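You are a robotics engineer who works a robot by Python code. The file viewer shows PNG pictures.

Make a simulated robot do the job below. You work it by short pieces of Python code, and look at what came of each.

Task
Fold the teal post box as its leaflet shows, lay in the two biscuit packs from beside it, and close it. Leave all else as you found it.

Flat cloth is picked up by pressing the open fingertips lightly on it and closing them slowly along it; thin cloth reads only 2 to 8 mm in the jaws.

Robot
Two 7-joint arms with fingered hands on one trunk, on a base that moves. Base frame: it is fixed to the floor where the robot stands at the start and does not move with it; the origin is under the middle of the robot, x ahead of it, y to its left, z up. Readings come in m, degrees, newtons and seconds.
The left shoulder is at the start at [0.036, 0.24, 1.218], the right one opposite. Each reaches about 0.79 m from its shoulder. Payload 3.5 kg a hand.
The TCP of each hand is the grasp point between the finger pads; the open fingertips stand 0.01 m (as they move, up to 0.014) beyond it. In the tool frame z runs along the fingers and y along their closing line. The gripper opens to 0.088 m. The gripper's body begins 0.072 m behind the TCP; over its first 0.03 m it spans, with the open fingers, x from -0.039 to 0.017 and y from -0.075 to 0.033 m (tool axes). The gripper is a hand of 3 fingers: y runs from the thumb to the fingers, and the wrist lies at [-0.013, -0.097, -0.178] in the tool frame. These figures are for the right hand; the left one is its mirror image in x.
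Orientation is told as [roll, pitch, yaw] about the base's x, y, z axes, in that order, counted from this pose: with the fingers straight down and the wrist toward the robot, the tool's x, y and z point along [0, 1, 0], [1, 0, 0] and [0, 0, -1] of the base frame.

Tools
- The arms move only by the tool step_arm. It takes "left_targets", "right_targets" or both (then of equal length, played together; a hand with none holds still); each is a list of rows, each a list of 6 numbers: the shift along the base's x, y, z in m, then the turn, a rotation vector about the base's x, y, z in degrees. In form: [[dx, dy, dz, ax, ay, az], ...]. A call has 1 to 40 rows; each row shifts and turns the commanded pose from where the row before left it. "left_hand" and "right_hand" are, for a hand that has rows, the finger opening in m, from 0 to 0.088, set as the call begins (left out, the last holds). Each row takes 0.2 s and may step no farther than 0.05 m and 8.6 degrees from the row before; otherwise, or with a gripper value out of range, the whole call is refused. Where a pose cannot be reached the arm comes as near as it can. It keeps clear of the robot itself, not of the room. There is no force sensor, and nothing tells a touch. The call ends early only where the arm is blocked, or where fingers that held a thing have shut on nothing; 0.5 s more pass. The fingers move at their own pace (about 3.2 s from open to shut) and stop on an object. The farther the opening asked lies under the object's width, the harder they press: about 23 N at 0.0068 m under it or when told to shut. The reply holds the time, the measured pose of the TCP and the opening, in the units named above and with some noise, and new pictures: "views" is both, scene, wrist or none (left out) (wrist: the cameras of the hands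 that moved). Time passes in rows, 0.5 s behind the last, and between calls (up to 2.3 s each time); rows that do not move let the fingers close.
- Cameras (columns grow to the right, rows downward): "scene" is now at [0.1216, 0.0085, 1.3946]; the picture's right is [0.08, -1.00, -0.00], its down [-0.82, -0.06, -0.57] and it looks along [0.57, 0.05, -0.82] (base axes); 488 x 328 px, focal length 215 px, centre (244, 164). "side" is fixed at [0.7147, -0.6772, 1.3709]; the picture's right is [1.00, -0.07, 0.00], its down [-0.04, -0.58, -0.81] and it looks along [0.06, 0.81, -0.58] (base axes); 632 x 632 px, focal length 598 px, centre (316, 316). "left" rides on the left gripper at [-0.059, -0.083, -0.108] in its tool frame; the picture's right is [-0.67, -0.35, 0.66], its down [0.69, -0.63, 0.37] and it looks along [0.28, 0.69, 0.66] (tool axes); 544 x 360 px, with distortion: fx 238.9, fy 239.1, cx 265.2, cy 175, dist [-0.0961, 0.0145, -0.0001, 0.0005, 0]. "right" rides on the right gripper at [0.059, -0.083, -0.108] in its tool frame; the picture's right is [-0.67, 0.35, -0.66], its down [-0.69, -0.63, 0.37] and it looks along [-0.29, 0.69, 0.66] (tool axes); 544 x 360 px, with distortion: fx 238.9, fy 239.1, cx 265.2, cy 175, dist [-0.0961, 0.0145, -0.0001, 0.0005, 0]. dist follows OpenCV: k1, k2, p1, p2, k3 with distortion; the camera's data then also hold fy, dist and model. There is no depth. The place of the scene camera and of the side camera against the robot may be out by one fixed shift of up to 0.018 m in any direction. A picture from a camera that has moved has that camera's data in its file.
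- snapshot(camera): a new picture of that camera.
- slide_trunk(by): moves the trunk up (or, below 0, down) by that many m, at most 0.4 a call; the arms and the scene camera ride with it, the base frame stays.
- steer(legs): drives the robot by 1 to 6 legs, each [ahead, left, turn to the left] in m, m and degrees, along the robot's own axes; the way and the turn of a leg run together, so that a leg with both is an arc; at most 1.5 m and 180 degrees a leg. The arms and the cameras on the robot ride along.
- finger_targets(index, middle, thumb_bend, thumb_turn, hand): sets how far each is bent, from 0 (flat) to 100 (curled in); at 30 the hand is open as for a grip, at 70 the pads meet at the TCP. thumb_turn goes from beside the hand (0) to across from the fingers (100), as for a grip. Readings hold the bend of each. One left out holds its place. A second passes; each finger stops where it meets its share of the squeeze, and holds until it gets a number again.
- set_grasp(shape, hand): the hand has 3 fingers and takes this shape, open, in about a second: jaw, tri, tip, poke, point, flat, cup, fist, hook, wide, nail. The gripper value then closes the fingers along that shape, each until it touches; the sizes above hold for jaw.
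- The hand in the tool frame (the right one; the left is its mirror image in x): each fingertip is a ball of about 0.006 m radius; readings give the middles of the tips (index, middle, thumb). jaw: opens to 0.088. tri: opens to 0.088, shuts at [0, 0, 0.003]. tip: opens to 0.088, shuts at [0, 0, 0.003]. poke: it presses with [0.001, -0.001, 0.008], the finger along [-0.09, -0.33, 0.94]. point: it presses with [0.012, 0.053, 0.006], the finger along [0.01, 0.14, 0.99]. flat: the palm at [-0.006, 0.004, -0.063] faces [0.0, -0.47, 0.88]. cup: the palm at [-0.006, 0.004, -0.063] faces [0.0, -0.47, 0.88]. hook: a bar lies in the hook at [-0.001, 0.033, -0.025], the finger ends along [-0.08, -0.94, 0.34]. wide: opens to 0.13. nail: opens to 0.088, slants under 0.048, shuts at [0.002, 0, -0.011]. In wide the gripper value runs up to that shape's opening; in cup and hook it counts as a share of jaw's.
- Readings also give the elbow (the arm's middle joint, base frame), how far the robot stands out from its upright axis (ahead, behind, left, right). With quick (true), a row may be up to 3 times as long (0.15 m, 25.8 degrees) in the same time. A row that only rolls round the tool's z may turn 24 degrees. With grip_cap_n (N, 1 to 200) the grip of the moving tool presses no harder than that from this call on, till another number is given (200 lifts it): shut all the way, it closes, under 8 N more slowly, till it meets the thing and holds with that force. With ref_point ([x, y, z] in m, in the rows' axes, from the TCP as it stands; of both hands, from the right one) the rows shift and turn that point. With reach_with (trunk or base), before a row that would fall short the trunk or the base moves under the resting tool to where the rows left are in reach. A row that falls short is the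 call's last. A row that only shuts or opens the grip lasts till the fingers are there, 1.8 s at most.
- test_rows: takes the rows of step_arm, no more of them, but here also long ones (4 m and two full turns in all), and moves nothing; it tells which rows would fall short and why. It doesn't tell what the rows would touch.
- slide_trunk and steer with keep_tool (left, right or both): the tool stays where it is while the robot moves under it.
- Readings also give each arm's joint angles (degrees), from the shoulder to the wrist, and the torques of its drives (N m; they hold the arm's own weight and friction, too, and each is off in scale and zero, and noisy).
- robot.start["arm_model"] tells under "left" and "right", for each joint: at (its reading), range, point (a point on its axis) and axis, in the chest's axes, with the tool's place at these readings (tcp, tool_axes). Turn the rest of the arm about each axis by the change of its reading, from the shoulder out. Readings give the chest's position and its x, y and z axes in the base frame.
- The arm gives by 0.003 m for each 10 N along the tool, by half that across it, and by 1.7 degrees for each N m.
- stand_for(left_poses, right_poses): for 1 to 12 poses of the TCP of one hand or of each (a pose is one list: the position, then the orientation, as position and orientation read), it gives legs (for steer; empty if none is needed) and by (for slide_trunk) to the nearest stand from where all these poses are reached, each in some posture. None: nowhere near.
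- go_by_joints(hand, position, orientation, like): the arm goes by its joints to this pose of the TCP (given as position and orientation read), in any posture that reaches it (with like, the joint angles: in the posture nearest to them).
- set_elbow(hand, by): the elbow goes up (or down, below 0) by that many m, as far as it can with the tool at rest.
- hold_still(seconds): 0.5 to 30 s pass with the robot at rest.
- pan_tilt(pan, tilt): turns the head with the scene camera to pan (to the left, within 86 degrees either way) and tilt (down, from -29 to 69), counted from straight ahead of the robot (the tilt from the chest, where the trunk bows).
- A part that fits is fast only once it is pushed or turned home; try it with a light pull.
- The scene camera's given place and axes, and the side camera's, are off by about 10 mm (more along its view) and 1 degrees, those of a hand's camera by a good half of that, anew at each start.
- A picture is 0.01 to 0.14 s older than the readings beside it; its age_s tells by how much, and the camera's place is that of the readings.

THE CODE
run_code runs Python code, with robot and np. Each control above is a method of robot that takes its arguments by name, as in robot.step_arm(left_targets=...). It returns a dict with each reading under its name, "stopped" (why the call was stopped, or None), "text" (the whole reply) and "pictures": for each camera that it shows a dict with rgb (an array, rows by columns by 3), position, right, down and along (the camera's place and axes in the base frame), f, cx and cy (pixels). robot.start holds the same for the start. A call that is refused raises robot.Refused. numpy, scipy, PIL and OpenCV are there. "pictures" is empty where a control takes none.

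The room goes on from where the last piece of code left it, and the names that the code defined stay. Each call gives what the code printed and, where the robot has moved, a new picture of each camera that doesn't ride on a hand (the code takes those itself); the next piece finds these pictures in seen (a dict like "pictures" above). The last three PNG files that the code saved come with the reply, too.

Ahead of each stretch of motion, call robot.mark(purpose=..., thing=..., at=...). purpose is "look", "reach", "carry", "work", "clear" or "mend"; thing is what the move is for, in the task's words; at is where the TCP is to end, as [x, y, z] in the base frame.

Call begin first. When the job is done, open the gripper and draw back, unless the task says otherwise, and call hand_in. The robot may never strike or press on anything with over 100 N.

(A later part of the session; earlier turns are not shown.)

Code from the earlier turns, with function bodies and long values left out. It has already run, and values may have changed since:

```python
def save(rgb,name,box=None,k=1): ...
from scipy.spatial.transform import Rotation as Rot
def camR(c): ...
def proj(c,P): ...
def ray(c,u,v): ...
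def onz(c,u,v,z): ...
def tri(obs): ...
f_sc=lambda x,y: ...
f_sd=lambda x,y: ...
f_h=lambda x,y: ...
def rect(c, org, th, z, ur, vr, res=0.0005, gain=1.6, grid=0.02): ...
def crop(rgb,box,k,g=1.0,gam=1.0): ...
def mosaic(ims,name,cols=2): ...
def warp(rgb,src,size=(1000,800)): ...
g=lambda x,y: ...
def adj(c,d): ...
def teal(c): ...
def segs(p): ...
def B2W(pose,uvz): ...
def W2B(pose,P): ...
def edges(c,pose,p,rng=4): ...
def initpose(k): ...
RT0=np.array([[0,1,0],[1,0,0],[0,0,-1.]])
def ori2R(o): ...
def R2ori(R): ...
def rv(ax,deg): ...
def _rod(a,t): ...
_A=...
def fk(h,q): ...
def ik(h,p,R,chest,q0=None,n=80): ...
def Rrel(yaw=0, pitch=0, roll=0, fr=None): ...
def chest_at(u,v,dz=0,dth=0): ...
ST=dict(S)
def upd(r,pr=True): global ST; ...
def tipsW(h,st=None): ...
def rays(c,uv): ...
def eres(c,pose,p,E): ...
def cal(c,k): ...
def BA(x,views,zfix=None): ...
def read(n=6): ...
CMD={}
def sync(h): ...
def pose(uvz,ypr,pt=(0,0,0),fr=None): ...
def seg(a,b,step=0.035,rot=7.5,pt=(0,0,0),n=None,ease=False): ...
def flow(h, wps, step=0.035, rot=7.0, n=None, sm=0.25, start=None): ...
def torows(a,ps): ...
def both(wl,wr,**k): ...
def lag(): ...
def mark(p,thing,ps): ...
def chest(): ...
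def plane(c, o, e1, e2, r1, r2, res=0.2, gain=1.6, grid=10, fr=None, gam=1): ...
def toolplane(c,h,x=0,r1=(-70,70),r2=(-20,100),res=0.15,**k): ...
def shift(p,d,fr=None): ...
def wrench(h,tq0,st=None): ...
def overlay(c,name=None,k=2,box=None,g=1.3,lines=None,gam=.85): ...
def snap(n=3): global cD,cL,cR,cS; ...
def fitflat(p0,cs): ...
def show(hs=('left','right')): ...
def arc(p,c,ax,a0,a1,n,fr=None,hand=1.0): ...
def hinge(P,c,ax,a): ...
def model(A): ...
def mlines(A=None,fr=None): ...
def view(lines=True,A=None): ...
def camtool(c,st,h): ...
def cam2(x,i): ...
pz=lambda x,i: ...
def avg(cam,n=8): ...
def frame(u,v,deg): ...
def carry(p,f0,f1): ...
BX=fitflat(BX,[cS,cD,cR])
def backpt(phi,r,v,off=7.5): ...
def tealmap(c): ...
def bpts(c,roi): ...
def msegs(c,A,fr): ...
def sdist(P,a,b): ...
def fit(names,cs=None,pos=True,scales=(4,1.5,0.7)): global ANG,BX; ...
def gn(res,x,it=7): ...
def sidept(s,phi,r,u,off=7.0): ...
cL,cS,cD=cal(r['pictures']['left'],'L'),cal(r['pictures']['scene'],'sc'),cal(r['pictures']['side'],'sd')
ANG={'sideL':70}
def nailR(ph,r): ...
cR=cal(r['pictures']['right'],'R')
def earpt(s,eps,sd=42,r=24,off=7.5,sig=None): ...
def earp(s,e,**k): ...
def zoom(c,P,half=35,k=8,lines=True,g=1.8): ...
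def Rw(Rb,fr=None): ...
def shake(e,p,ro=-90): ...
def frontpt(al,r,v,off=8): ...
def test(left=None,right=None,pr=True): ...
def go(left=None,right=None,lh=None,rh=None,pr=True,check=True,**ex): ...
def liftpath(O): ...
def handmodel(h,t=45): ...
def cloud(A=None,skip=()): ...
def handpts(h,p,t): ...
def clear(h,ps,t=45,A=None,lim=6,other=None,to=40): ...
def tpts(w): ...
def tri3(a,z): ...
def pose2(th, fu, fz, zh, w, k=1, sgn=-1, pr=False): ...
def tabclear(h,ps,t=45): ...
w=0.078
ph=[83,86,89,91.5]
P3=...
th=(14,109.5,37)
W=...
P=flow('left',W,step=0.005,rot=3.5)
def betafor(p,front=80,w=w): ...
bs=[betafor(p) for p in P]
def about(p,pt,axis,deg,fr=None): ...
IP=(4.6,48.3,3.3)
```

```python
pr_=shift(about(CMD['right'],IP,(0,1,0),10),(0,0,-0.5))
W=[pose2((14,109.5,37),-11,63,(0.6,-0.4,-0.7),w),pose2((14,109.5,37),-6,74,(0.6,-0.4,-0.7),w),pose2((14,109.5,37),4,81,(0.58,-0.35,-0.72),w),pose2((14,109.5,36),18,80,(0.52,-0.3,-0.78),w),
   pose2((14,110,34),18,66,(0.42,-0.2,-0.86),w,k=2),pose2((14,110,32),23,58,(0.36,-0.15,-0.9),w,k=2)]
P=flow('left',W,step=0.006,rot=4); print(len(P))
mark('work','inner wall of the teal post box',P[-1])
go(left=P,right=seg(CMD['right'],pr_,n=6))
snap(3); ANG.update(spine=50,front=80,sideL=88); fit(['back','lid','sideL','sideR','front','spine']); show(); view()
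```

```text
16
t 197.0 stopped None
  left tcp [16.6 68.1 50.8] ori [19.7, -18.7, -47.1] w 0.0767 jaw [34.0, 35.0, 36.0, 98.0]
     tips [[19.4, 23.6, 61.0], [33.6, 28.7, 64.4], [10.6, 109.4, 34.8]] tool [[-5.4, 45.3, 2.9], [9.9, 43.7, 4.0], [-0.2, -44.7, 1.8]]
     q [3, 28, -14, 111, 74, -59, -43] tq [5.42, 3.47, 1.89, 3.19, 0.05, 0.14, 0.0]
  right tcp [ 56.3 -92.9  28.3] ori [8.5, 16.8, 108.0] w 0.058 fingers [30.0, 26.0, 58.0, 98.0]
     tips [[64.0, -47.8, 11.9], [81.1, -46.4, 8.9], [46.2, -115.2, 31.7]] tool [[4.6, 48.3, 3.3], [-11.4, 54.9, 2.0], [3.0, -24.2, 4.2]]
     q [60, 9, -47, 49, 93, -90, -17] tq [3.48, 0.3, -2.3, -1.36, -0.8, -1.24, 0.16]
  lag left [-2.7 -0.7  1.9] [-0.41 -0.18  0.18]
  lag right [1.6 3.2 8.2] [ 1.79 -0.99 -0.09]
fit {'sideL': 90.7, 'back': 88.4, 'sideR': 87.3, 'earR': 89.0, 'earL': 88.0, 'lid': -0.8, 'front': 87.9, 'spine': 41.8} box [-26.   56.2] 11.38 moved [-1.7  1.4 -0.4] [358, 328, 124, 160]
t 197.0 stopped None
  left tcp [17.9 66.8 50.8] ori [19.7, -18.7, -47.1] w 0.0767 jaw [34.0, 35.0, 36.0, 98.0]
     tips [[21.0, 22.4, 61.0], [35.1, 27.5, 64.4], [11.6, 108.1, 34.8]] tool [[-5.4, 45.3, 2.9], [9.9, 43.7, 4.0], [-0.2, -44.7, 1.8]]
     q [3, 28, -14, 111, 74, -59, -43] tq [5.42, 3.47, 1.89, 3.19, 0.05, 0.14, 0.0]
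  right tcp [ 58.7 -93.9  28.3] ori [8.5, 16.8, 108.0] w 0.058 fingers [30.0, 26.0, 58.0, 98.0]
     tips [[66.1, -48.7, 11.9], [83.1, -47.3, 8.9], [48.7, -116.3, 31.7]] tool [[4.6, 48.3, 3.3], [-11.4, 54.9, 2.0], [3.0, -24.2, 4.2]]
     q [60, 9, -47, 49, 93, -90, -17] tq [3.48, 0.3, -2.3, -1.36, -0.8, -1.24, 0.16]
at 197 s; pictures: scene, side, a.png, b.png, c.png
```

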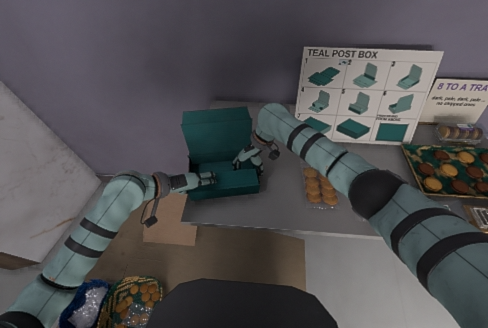

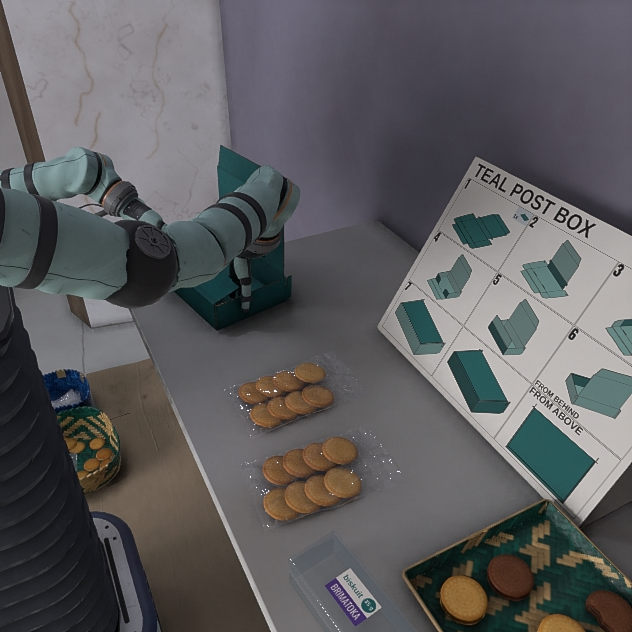

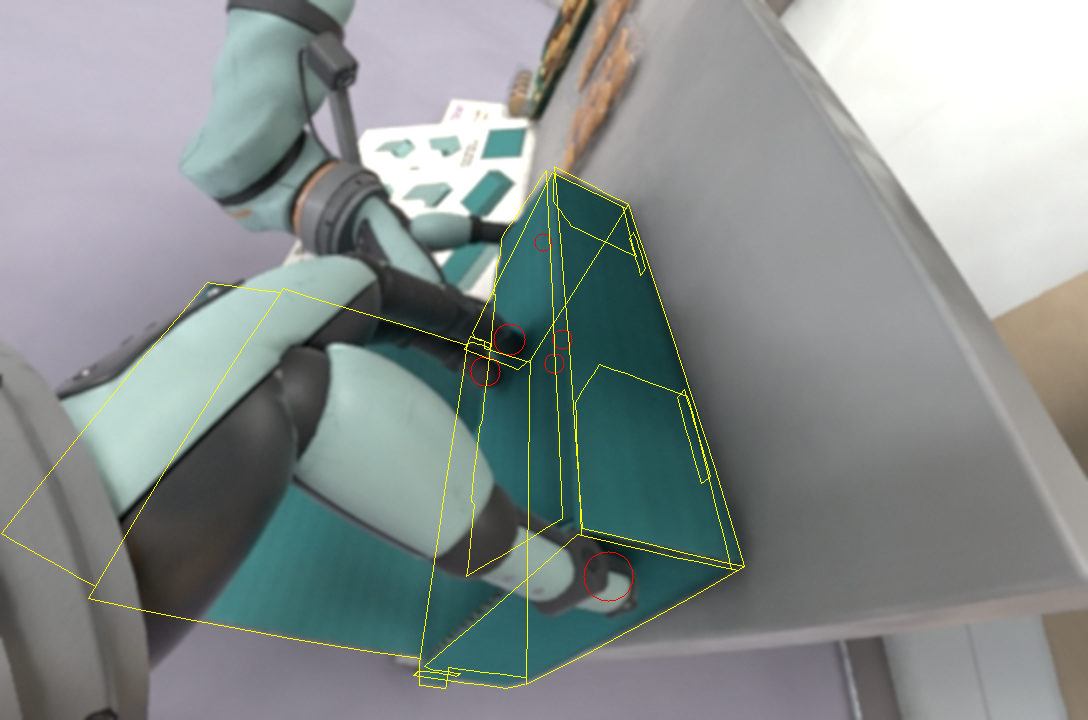

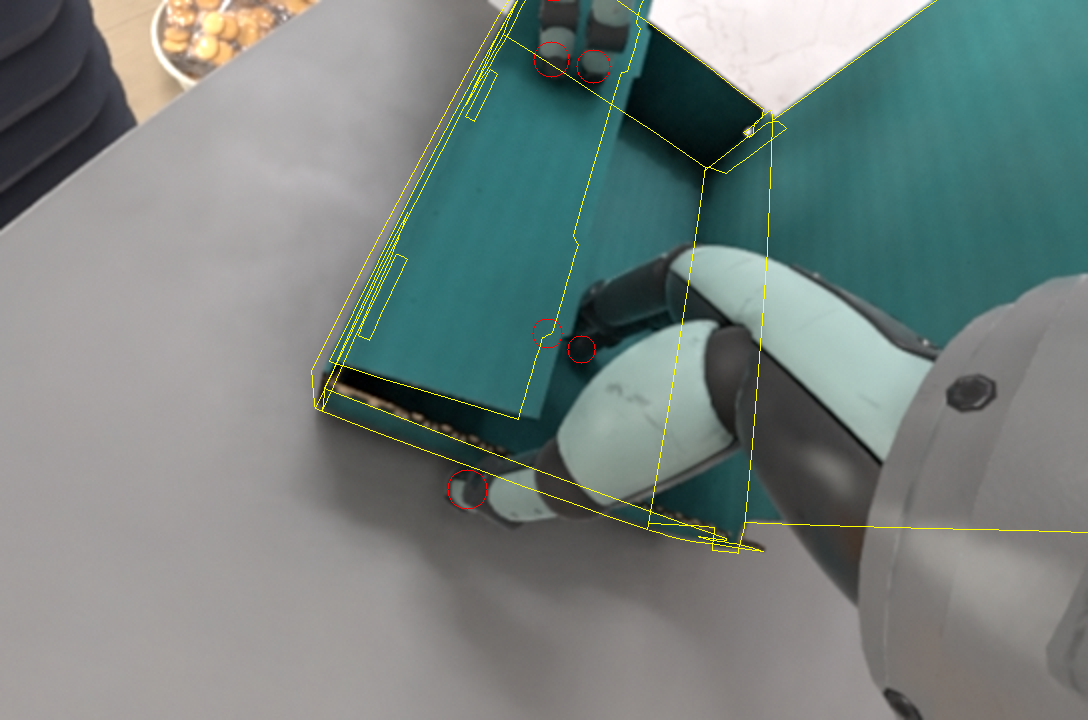

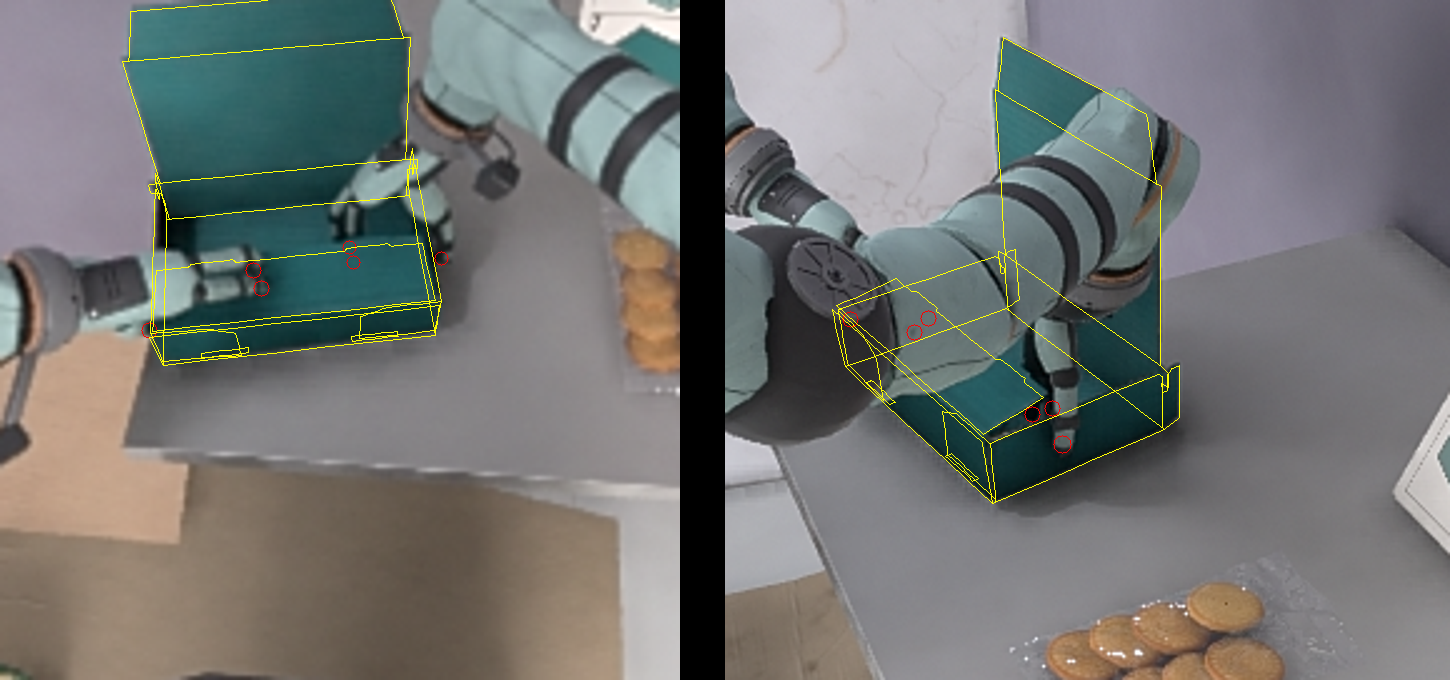

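```python
BX[:2]=B2W(BX,[(1.5,-0.5,0)])[0][:2]; ANG.update(front=90,spine=41)
def ypr(R,fr=None):
    Rb=rv([0,0,1],-np.degrees((fr or BX)[2]))@R@RT0.T; a=Rot.from_matrix(Rb).as_euler('ZXY',degrees=True); return np.array([a[0],-a[2],a[1]])
W=[pose2((6,117,33),30,59,(0.25,-0.15,-0.95),w,k=3,pr=True),pose2((-11,115,35),31,57,(0.14,-0.15,-0.97),w,k=3,pr=True),pose2((-13,104,38),31,55,(0.08,-0.15,-0.98),w,k=3,pr=True),pose2((-9.5,95,39),31,53,(0.03,-0.15,-0.98),w,k=3,pr=True)]
P=flow('left',W,step=0.009,rot=5); print(len(P),ypr(P[-1][1]))
y0,p0,r0=ypr(P[-1][1]); P2=[]; ws=[]; yw=y0
N=11
for k in range(1,N+1):
    wk=max(26,75.3-5.5*k)/1000; S=wk*1000+12.6; f=k/N
    yw=min(-np.degrees(np.arccos(min(1,40/S))),yw+7.3,-3); 
    p=pose((-9,95-42*f,39-9*f),(yw,p0+(2-p0)*f,r0*(1-f*f)),tuple(tpts(wk)[0])); P2.append(p); ws.append(wk)
    T=tpts(wk); print(k,round(yw),[W2B(BX,[p[0]+p[1]@(t/1000)])[0].round() for t in T],betafor(p,90,wk))
print([betafor(p,90) for p in P]); test(left=P+P2)
bs=[betafor(p,90,x)[0] for p,x in zip(P+P2,[w]*len(P)+ws)]
clear('left',P+P2,t=[(x*1000+12.6)/2 for x in [w]*len(P)+ws],A=[dict(ANG,spine=b) for b in bs],lim=3)
```

```text
mid [36. 36. 61.] idx [24. 32. 57.] z [ 0.27 -0.22 -0.94]
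mid [37. 41. 58.] idx [25. 35. 56.] z [ 0.17 -0.2  -0.97]
mid [37. 30. 55.] idx [25. 24. 55.] z [ 0.09 -0.17 -0.98]
mid [37. 18. 53.] idx [25. 13. 53.] z [ 0.04 -0.16 -0.99]
9 [-64.7122   9.406   -2.1395]
1 -61 [array([-9., 91., 38.]), array([39., 25., 50.]), array([27., 18., 50.])] (np.float64(56.5), [34, 22])
2 -59 [array([-9., 87., 37.]), array([38., 27., 47.]), array([27., 21., 47.])] (np.float64(59.5), [33, 23])
3 -56 [array([-9., 84., 37.]), array([38., 30., 45.]), array([27., 23., 45.])] (np.float64(62.0), [33, 23])
4 -53 [array([-9., 80., 36.]), array([38., 34., 43.]), array([27., 25., 43.])] (np.float64(64.0), [33, 24])
5 -49 [array([-9., 76., 35.]), array([37., 37., 40.]), array([27., 28., 41.])] (np.float64(65.5), [33, 25])
6 -43 [array([-9., 72., 34.]), array([37., 41., 38.]), array([27., 32., 38.])] (np.float64(67.0), [33, 26])
7 -36 [array([-9., 68., 33.]), array([36., 47., 37.]), array([28., 36., 37.])] (np.float64(68.5), [33, 27])
8 -29 [array([-9., 64., 32.]), array([34., 52., 35.]), array([27., 40., 35.])] (np.float64(70.0), [32, 28])
9 -21 [array([-9., 61., 32.]), array([30., 55., 33.]), array([25., 43., 33.])] (np.float64(73.0), [29, 27])
10 -14 [array([-9., 57., 31.]), array([30., 56., 32.]), array([27., 43., 32.])] (np.float64(72.0), [31, 29])
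11 -7 [array([-9., 53., 30.]), array([30., 57., 31.]), array([28., 44., 31.])] (np.float64(71.5), [32, 31])
[(np.float64(48.0), [32, 20]), (np.float64(48.5), [32, 20]), (np.float64(48.5), [32, 20]), (np.float64(49.0), [33, 21]), (np.float64(49.5), [33, 21]), (np.float64(50.0), [33, 21]), (np.float64(51.5), [33, 21]), (np.float64(53.0), [32, 21]), (np.float64(54.0), [32, 20])]
20 rows: every row is in reach
0 idx [23 26 59] thb [ 11 112  33] ['idx[20]-inner 1', 'thb[20]-sideL 0', 'thb[13]-earL 2', 'thb[12]-front 1']
1 idx [23 29 58] thb [  7 115  34] ['idx[20]-inner 1']
2 idx [23 32 58] thb [  3 117  34] ['idx[20]-inner 1']
3 idx [24 33 58] thb [ -2 116  35] ['idx[20]-inner 1']
4 idx [25 34 58] thb [ -8 116  35] ['idx[20]-inner 1']
5 idx [25 31 57] thb [-12 112  37] ['idx[20]-inner 1']
6 idx [25 24 56] thb [-13 105  39] ['idx[20]-inner 1']
7 idx [25 17 55] thb [-11  99  40] ['idx[20]-inner 1']
8 idx [25 12 54] thb [-10  95  40] ['idx[20]-inner 1', 'thb[20]-front 2']
9 idx [27 18 51] thb [-9 91 39] ['idx[20]-inner 1', 'thb[20]-front 1']
10 idx [27 20 48] thb [-9 88 38] ['idx[20]-inner 1', 'thb[20]-front 1']
11 idx [27 22 46] thb [-9 84 38] ['idx[20]-inner 1', 'thb[20]-earL 3', 'thb[20]-front 1']
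12 idx [27 25 44] thb [-9 80 37] ['idx[20]-inner 1', 'thb[20]-earL 3', 'thb[20]-front 1']
13 idx [27 28 41] thb [-9 76 36] ['idx[20]-inner 1', 'thb[20]-earL 3', 'thb[20]-front 1']
14 idx [27 31 39] thb [-9 72 35] ['idx[20]-inner 1', 'thb[20]-earL 3', 'thb[20]-front 1']
15 idx [28 35 37] thb [-9 68 34] ['idx[20]-inner 1', 'thb[20]-earL 2', 'thb[20]-front 1']
16 idx [27 39 36] thb [-9 65 33] ['idx[20]-inner 1', 'thb[20]-earL 2', 'thb[20]-front 1']
17 idx [25 42 34] thb [-9 61 33] ['idx[20]-inner 1', 'thb[20]-earL 2', 'thb[20]-front 1']
18 idx [27 43 33] thb [-9 57 32] ['idx[20]-inner 1', 'thb[20]-earL 2', 'thb[20]-front 1']
19 idx [29 44 31] thb [-9 53 31] ['idx[20]-inner 1', 'mid[20]-inner 2', 'thb[20]-earL 2', 'thb[20]-front 1']
at 197 s; pictures: scene, side
```

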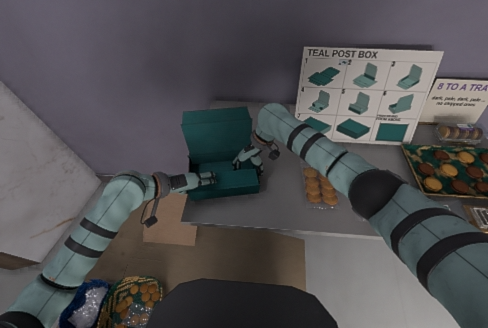

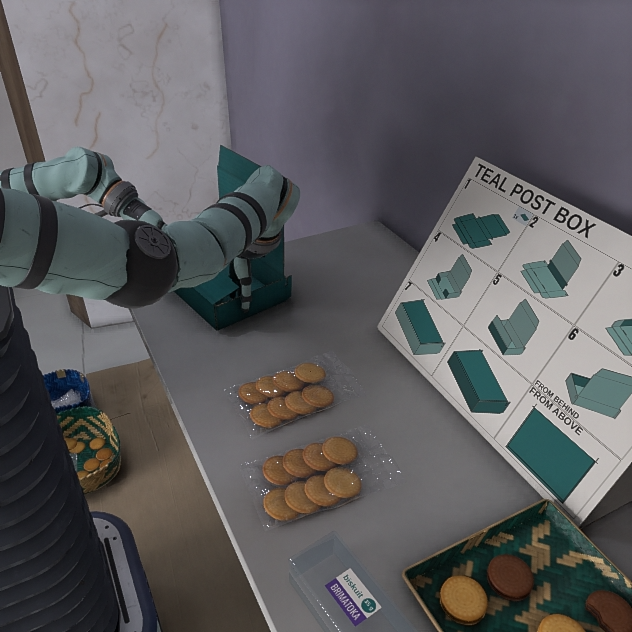

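```python
mark('work','inner wall of the teal post box',P2[-1])
go(left=P)
snap(3); ANG.update(spine=52); view()
```

```text
t 199.5 stopped None
  left tcp [ 8.2 56.  49.9] ori [-2.4, -9.7, -30.7] w 0.0776 jaw [35.0, 36.0, 33.0, 97.0]
     tips [[23.0, 15.3, 54.6], [35.6, 20.3, 53.7], [-10.4, 95.8, 39.4]] tool [[-4.2, 43.2, 2.8], [9.4, 44.0, 3.3], [0.6, -45.1, 2.9]]
     q [10, 27, -16, 110, 73, -76, -6] tq [7.06, 3.89, 2.08, 3.55, 0.22, 0.21, -0.01]
  lag left [-1.6  0.4  0.5] [-0.38  0.   -0.04]
  lag right [1.8 3.3 8.2] [ 1.8  -0.89 -0.12]
at 200 s; pictures: scene, side, a.png, b.png, c.png
```

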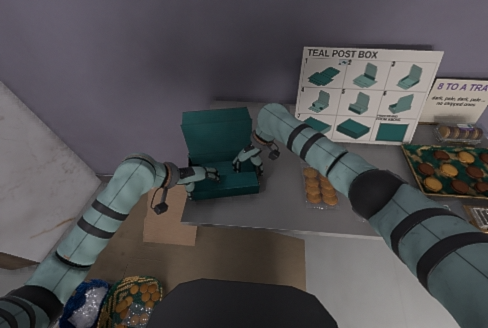

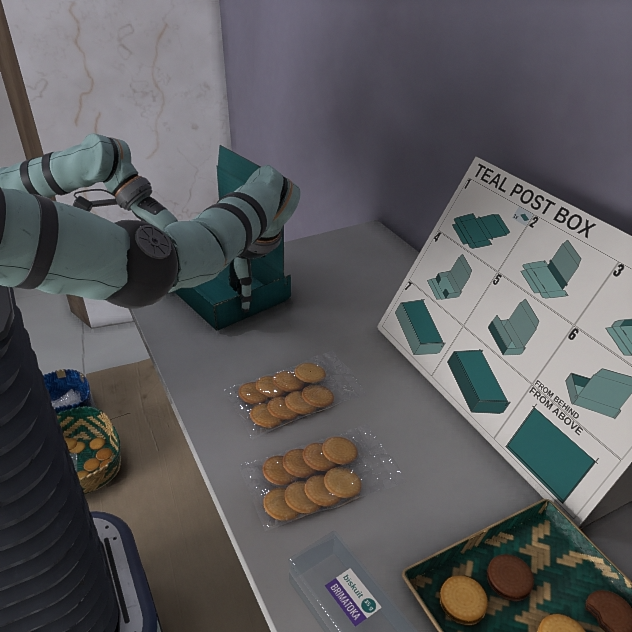

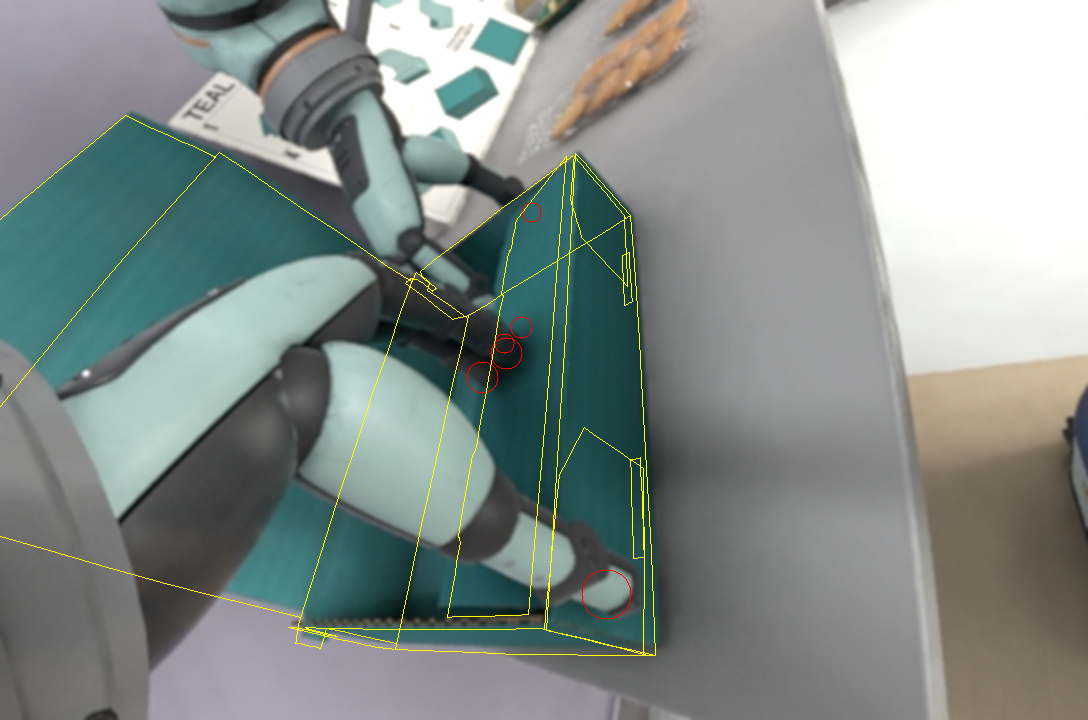

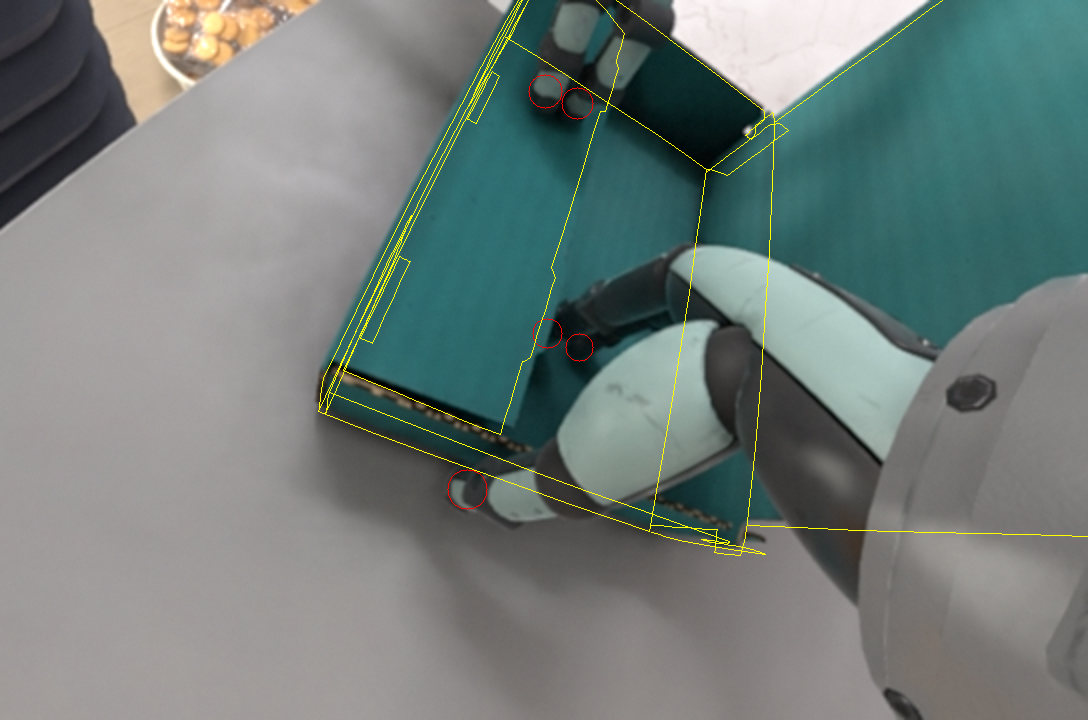

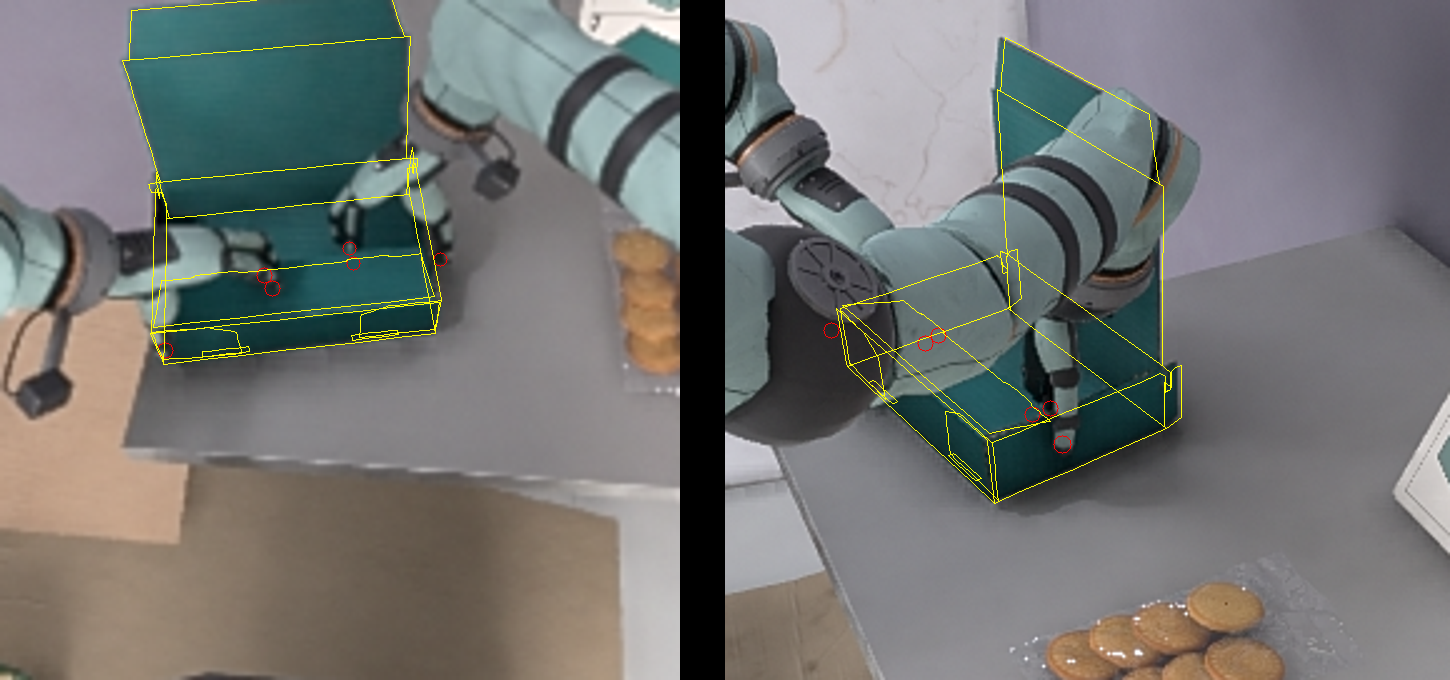

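```python
r=go(left=P2[:4],lh=0.052,grip_cap_n=20)
print(r['text'][:600])
print({k:v for k,v in ST['left'].items()} if 'left' in ST else list(ST.keys()))
```

```text
t 200.9 stopped None
  left tcp [ 9.6 53.5 44.8] ori [-1.9, -6.9, -18.4] w 0.0348 jaw [55.0, 57.0, 55.0, 99.0]
     tips [[20.0, 31.6, 45.0], [29.8, 42.2, 45.0], [-6.2, 68.4, 40.6]] tool [[-5.1, 23.5, 2.8], [9.1, 21.2, 2.1], [-3.2, -21.8, 1.7]]
     q [8, 22, -16, 113, 58, -79, 8] tq [6.44, 2.39, 1.69, 3.07, -0.21, -0.13, -0.11]
  lag left [-1.1 -0.9  2.2] [-0.15 -0.12  0.35]
  lag right [1.4 3.1 8.2] [ 1.8  -0.89 -0.12]
time: 200.9
left_position: [0.5283, 0.2292, 0.8445]
left_orientation: [-1.9, -6.9, -18.4]
left_width: 0.0348
left_shape: jaw
left_bend: [55.0, 57.0, 55.0, 99.0]
left_fingertips: [[-0.0051, 0.0235, 0.0028], [0.0091, 0.0212, 0.0021], [-0.0032, -0.0218, 0.0017]]
left_joint angles: [8.1, 21.6, -16.3, 113.0, 58.2, -79.0, 8.0]
left_joint torques: [6.44, 2.39, 1.69, 3.07, -0.21, -0.13, -0.11]
left_elbow: [0.1407, 0.2971, 0.9394]
right_position: [0.6492, 0.1331, 0.828]
right_orientation: [8.6, 16.8, 108.0]
right_width: 0.058
right_shape: fingers
right_bend: [30.0, 26.0, 58.0, 98.0]
right_fingertips: [
['stopped', 'text', 'time', 'left_position', 'left_orientation', 'left_width', 'left_shape', 'left_bend', 'left_fingertips', 'left_joint angles', 'left_joint torques', 'left_elbow', 'right_position', 'right_orientation', 'right_width', 'right_shape', 'right_bend', 'right_fingertips', 'right_joint angles', 'right_joint torques', 'right_elbow', 'trunk travel left (down, up)', 'robot x, y, heading', 'stands out', 'chest position', 'chest axes', 'head pan, tilt', 'pictures', 'arm_model', "left joints allow a turn about the tool's z of", "right joints allow a turn about the tool's z of", 'left hand out of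 reach, approached as far as the arm can']
at 201 s; pictures: scene, side
```

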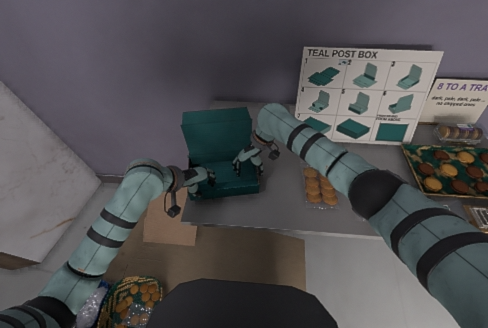

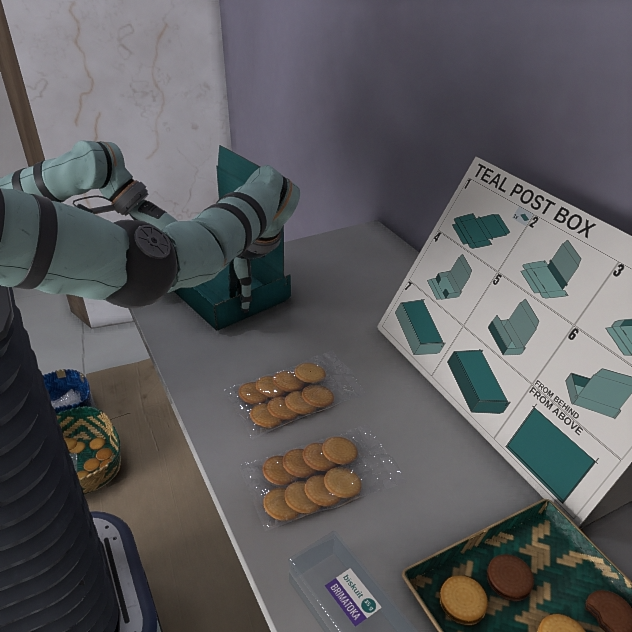

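```python
r=robot.snapshot(camera='left'); print(r['text'][:420]); upd(r)
snap(3); ANG.update(spine=66); view()
```

```text
taken
t 200.9 stopped None
  left tcp [ 9.6 53.5 44.8] ori [-1.9, -6.9, -18.4] w 0.0348 jaw [55.0, 57.0, 55.0, 99.0]
     tips [[20.0, 31.6, 45.0], [29.8, 42.2, 45.0], [-6.2, 68.4, 40.6]] tool [[-5.1, 23.5, 2.8], [9.1, 21.2, 2.1], [-3.2, -21.8, 1.7]]
     q [8, 22, -16, 113, 58, -79, 8] tq [6.44, 2.39, 1.69, 3.07, -0.21, -0.13, -0.11]
  right tcp [ 57.  -93.5  28.3] ori [8.6, 16.8, 108.0] w 0.058 fingers [30.0, 26.0, 58.0, 98.0]
     tips [[64.4, -48.3, 11.9], [81.5, -46.3, 7.5], [47.0, -115.9, 31.7]] tool [[4.6, 48.3, 3.3], [-11.5, 55.9, 3.2], [3.0, -24.2, 4.2]]
     q [60, 9, -47, 49, 93, -90, -17] tq [3.24, 0.45, -2.08, -1.4, -0.8, -1.32, 0.15]
at 201 s; pictures: a.png, b.png, c.png
```

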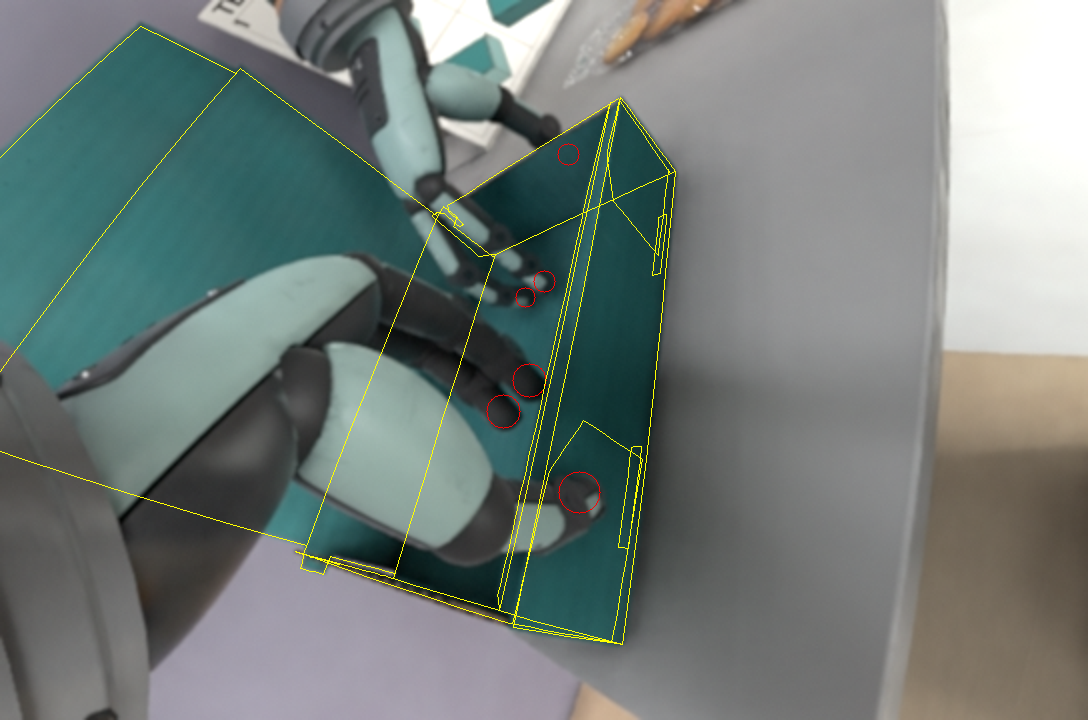

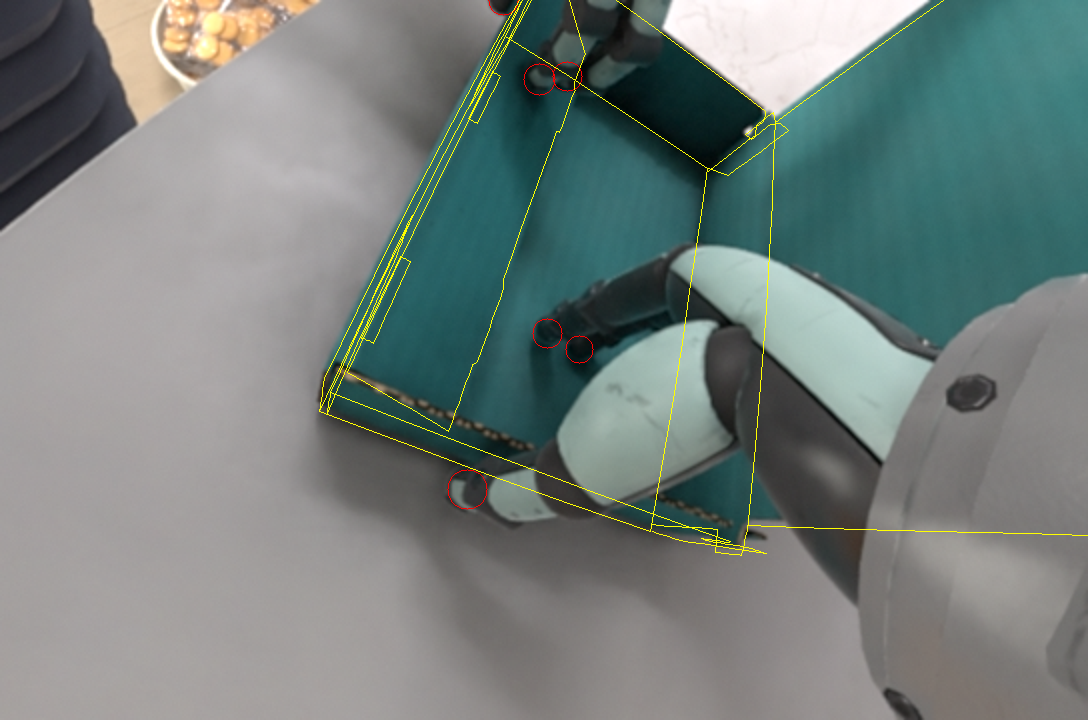

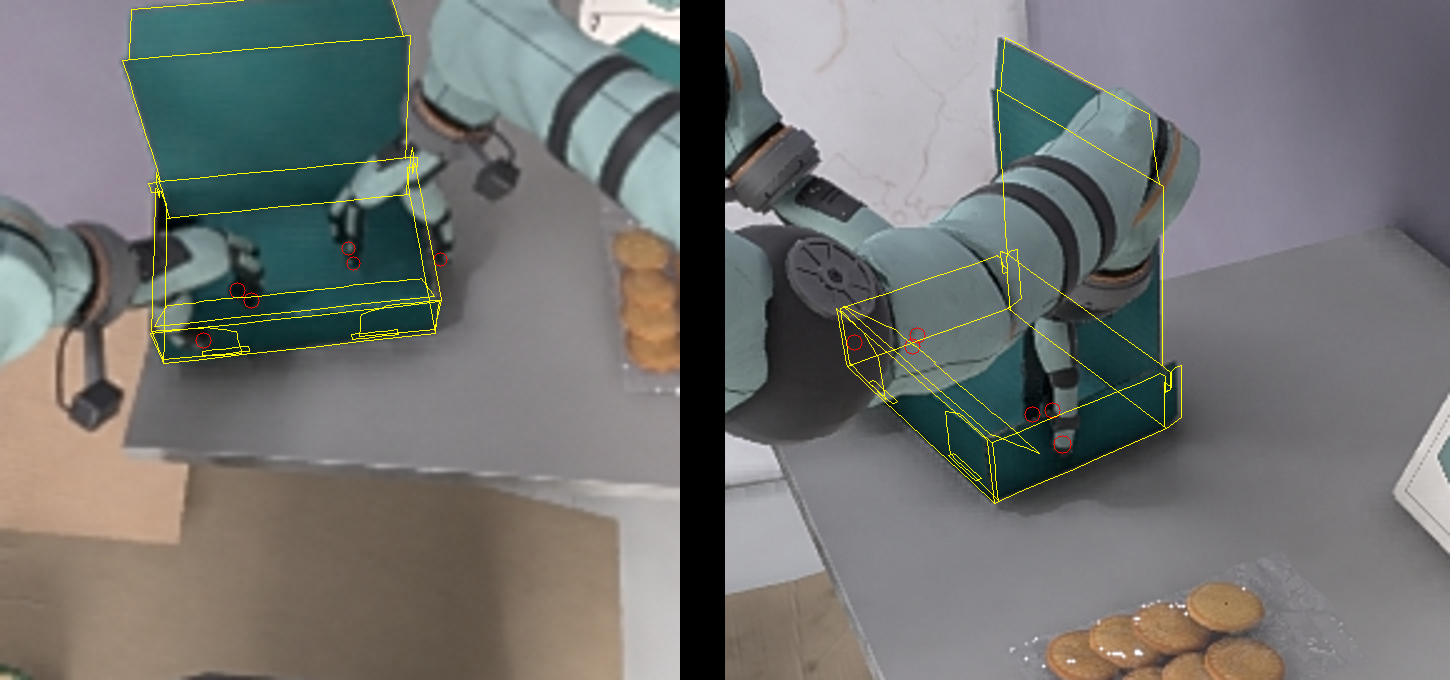

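```python
y0,p0,r0=ypr(CMD['left'][1]); c0=W2B(BX,[CMD['left'][0]])[0]; print(y0,p0,r0,c0)
P=[]
for k,(u,z) in enumerate(zip([9.5,8,6.5,5.5,5,4.5,4],[37,31,27,24.5,23,22.5,22]),1):
    f=k/7; P.append(pose((u,53,z),(y0*(1-f),p0*(1-f),r0*(1-f))))
mark('work','inner wall of the teal post box',P[-1])
r=go(left=P+[P[-1]],lh=0.0,grip_cap_n=20); print([l for l in r['text'].split('\n') if not l.startswith(('left_','right_'))])
snap(3); ANG.update(spine=86); view(False)
```

```text
-52.62852412772824 6.7129368256834 -1.8566034022628433 [10.8259 54.1339 42.5548]
t 202.7 stopped None
  left tcp [ 2.4 50.  31.3] ori [-0.5, -0.6, 33.8] w 0.0184 jaw [68.0, 66.0, 62.0, 100.0]
     tips [[13.3, 45.4, 29.4], [15.3, 58.8, 31.2], [-6.9, 54.0, 31.7]] tool [[-4.6, 10.8, 2.1], [8.8, 12.9, 0.2], [4.1, -9.3, -0.5]]
     q [6, 5, -24, 114, 14, -100, 67] tq [-3.94, 1.88, 0.26, -3.88, 0.81, -1.94, -0.23]
  lag left [-0.9 -3.3  9.3] [-0.37 -0.69  0.14]
  lag right [1.9 0.9 8.6] [ 1.89 -1.   -0.09]
['time: 202.7', "left joints allow a turn about the tool's z of: [310.0, -20.0]", 'trunk travel left (down, up): [-0.295, 0.159]', 'robot x, y, heading: [0.1949, -0.0547, 22.4]', 'stands out: [0.586, 0.263, 0.317, 0.305]', 'chest position: [0.1859, -0.0615, 1.2233]', 'chest axes: [[0.9227, 0.3796, -0.0672], [-0.3804, 0.9248, 0.0016], [0.0628, 0.0241, 0.9977]]', 'head pan, tilt: [4.4, 51.4]']
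at 203 s; pictures: scene, side, a.png, b.png, c.png
```

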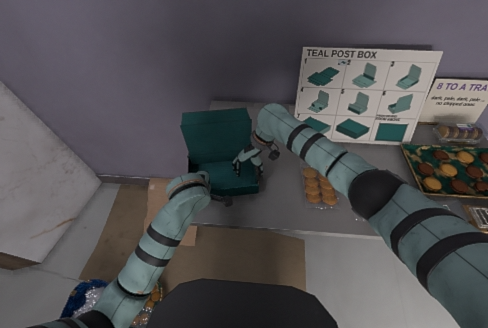

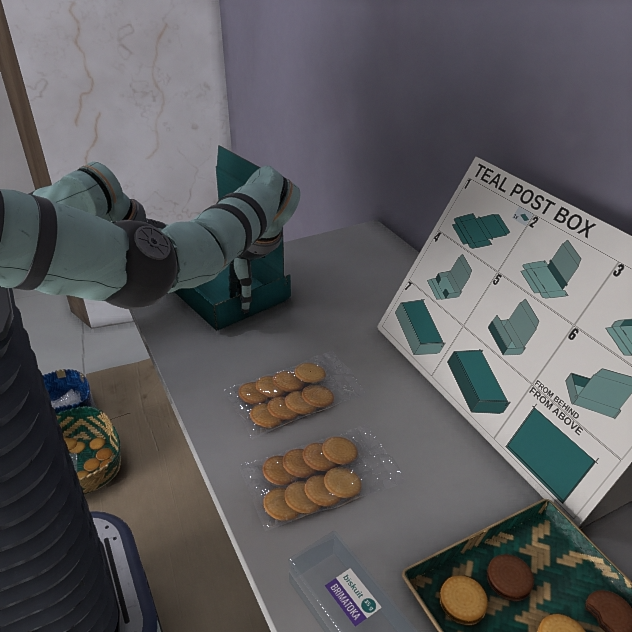

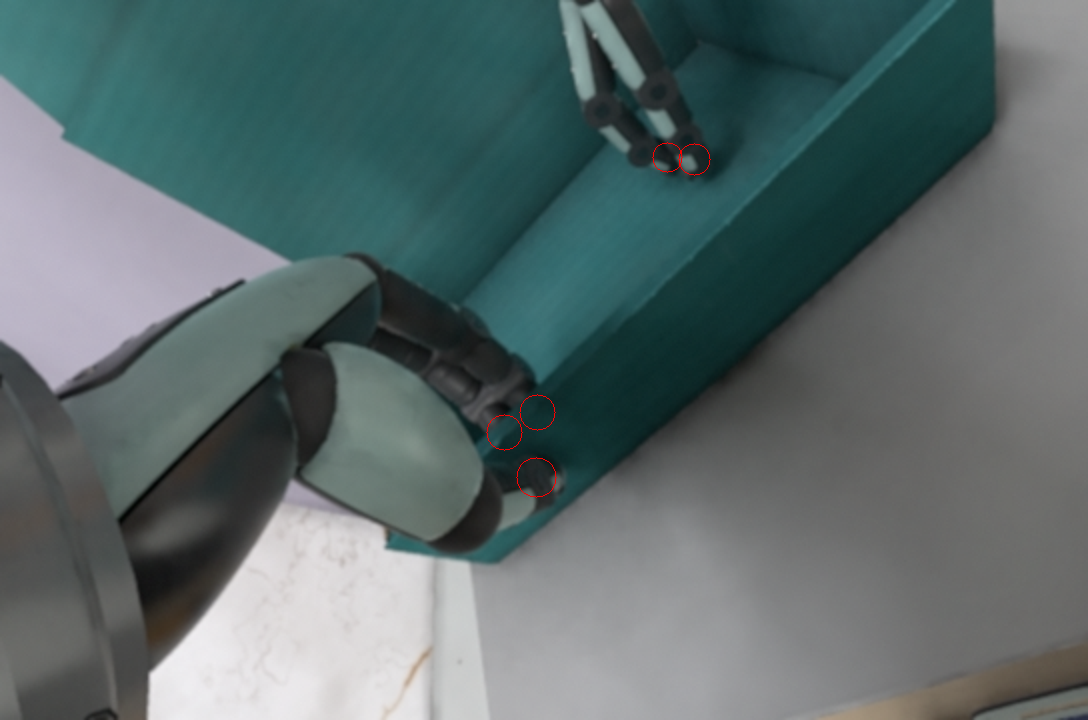

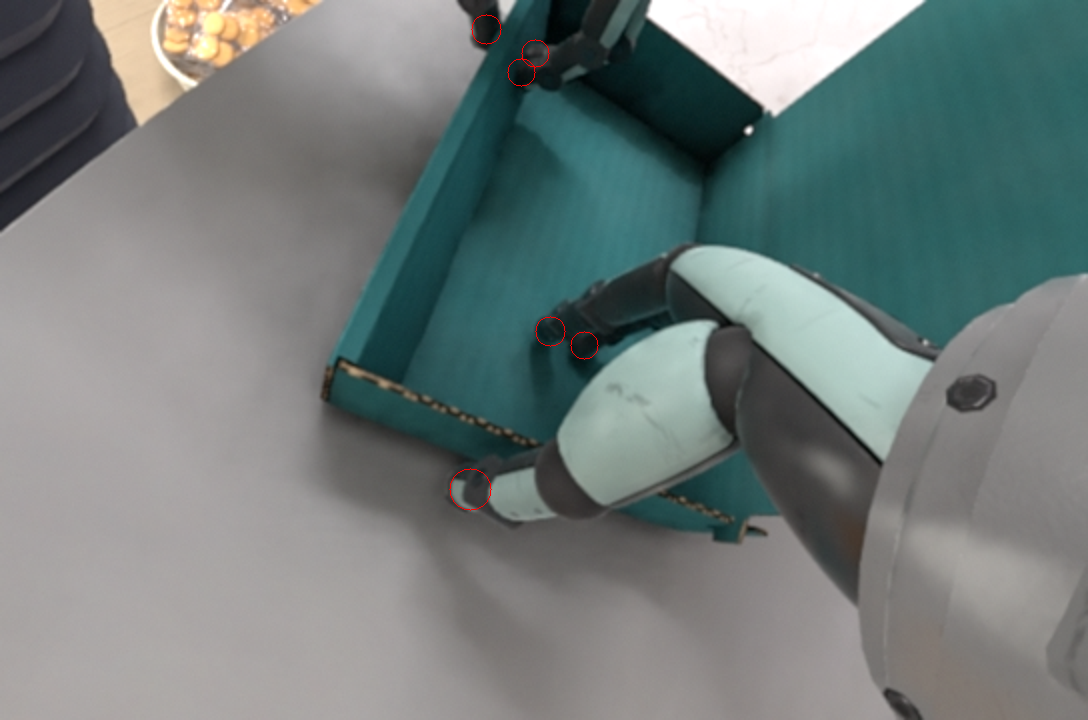

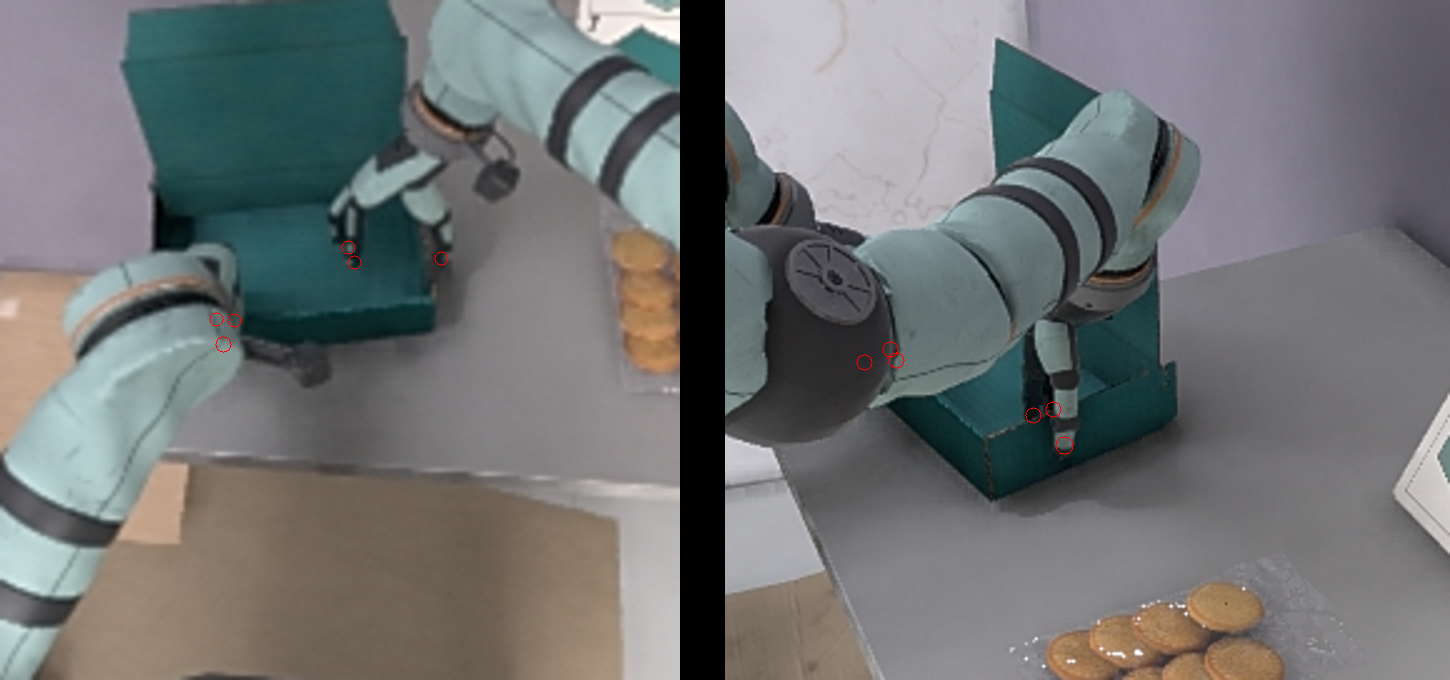

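```python
snap(6); fit(['back','lid','sideL','sideR','front']); show()
def il(sp,inn): 
    M=model(dict(ANG,spine=sp,inner=inn)); return [B2W(BX,M[k]) for k in ('inner','sideR','slotR','front')]
bx=(150,20,290,215)
mosaic([overlay(cR,None,5,bx,2.6,None),overlay(cR,None,5,bx,2.6,il(90,90))],'a.png')
bx=(152,155,222,215)
mosaic([overlay(cR,None,10,bx,2.6,None),overlay(cR,None,10,bx,2.6,il(85,85))],'b.png')
mosaic([overlay(cD,None,7,(170,240,270,345),2.0,None),overlay(cL,None,4,(330,0,520,180),2.0,None)],'c.png')
```

```text
fit {'sideL': 92.7, 'back': 87.4, 'sideR': 91.7, 'earR': 89.0, 'earL': 88.0, 'lid': 1.7, 'front': 91.3, 'spine': 86.0} box [-26.3  55.6] 11.43 moved [-2.  -0.   0.1] [268, 354, 111, 158]
t 202.7 stopped None
  left tcp [ 4.5 50.  31.3] ori [-0.5, -0.6, 33.8] w 0.0184 jaw [68.0, 66.0, 62.0, 100.0]
     tips [[15.3, 45.4, 29.4], [17.4, 58.8, 31.2], [-4.8, 54.0, 31.7]] tool [[-4.6, 10.8, 2.1], [8.8, 12.9, 0.2], [4.1, -9.3, -0.5]]
     q [6, 5, -24, 114, 14, -100, 67] tq [-3.94, 1.88, 0.26, -3.88, 0.81, -1.94, -0.23]
  right tcp [ 58.9 -95.7  28.7] ori [8.5, 16.7, 108.0] w 0.0578 fingers [30.0, 25.0, 59.0, 98.0]
     tips [[66.3, -50.6, 12.3], [83.8, -47.3, 8.6], [48.8, -118.1, 32.1]] tool [[4.6, 48.3, 3.3], [-11.4, 56.9, 2.3], [3.0, -24.2, 4.2]]
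     q [60, 9, -47, 49, 93, -90, -17] tq [3.23, 0.05, -2.09, -1.79, -0.86, -1.38, 0.11]
at 203 s; pictures: a.png, b.png, c.png
```

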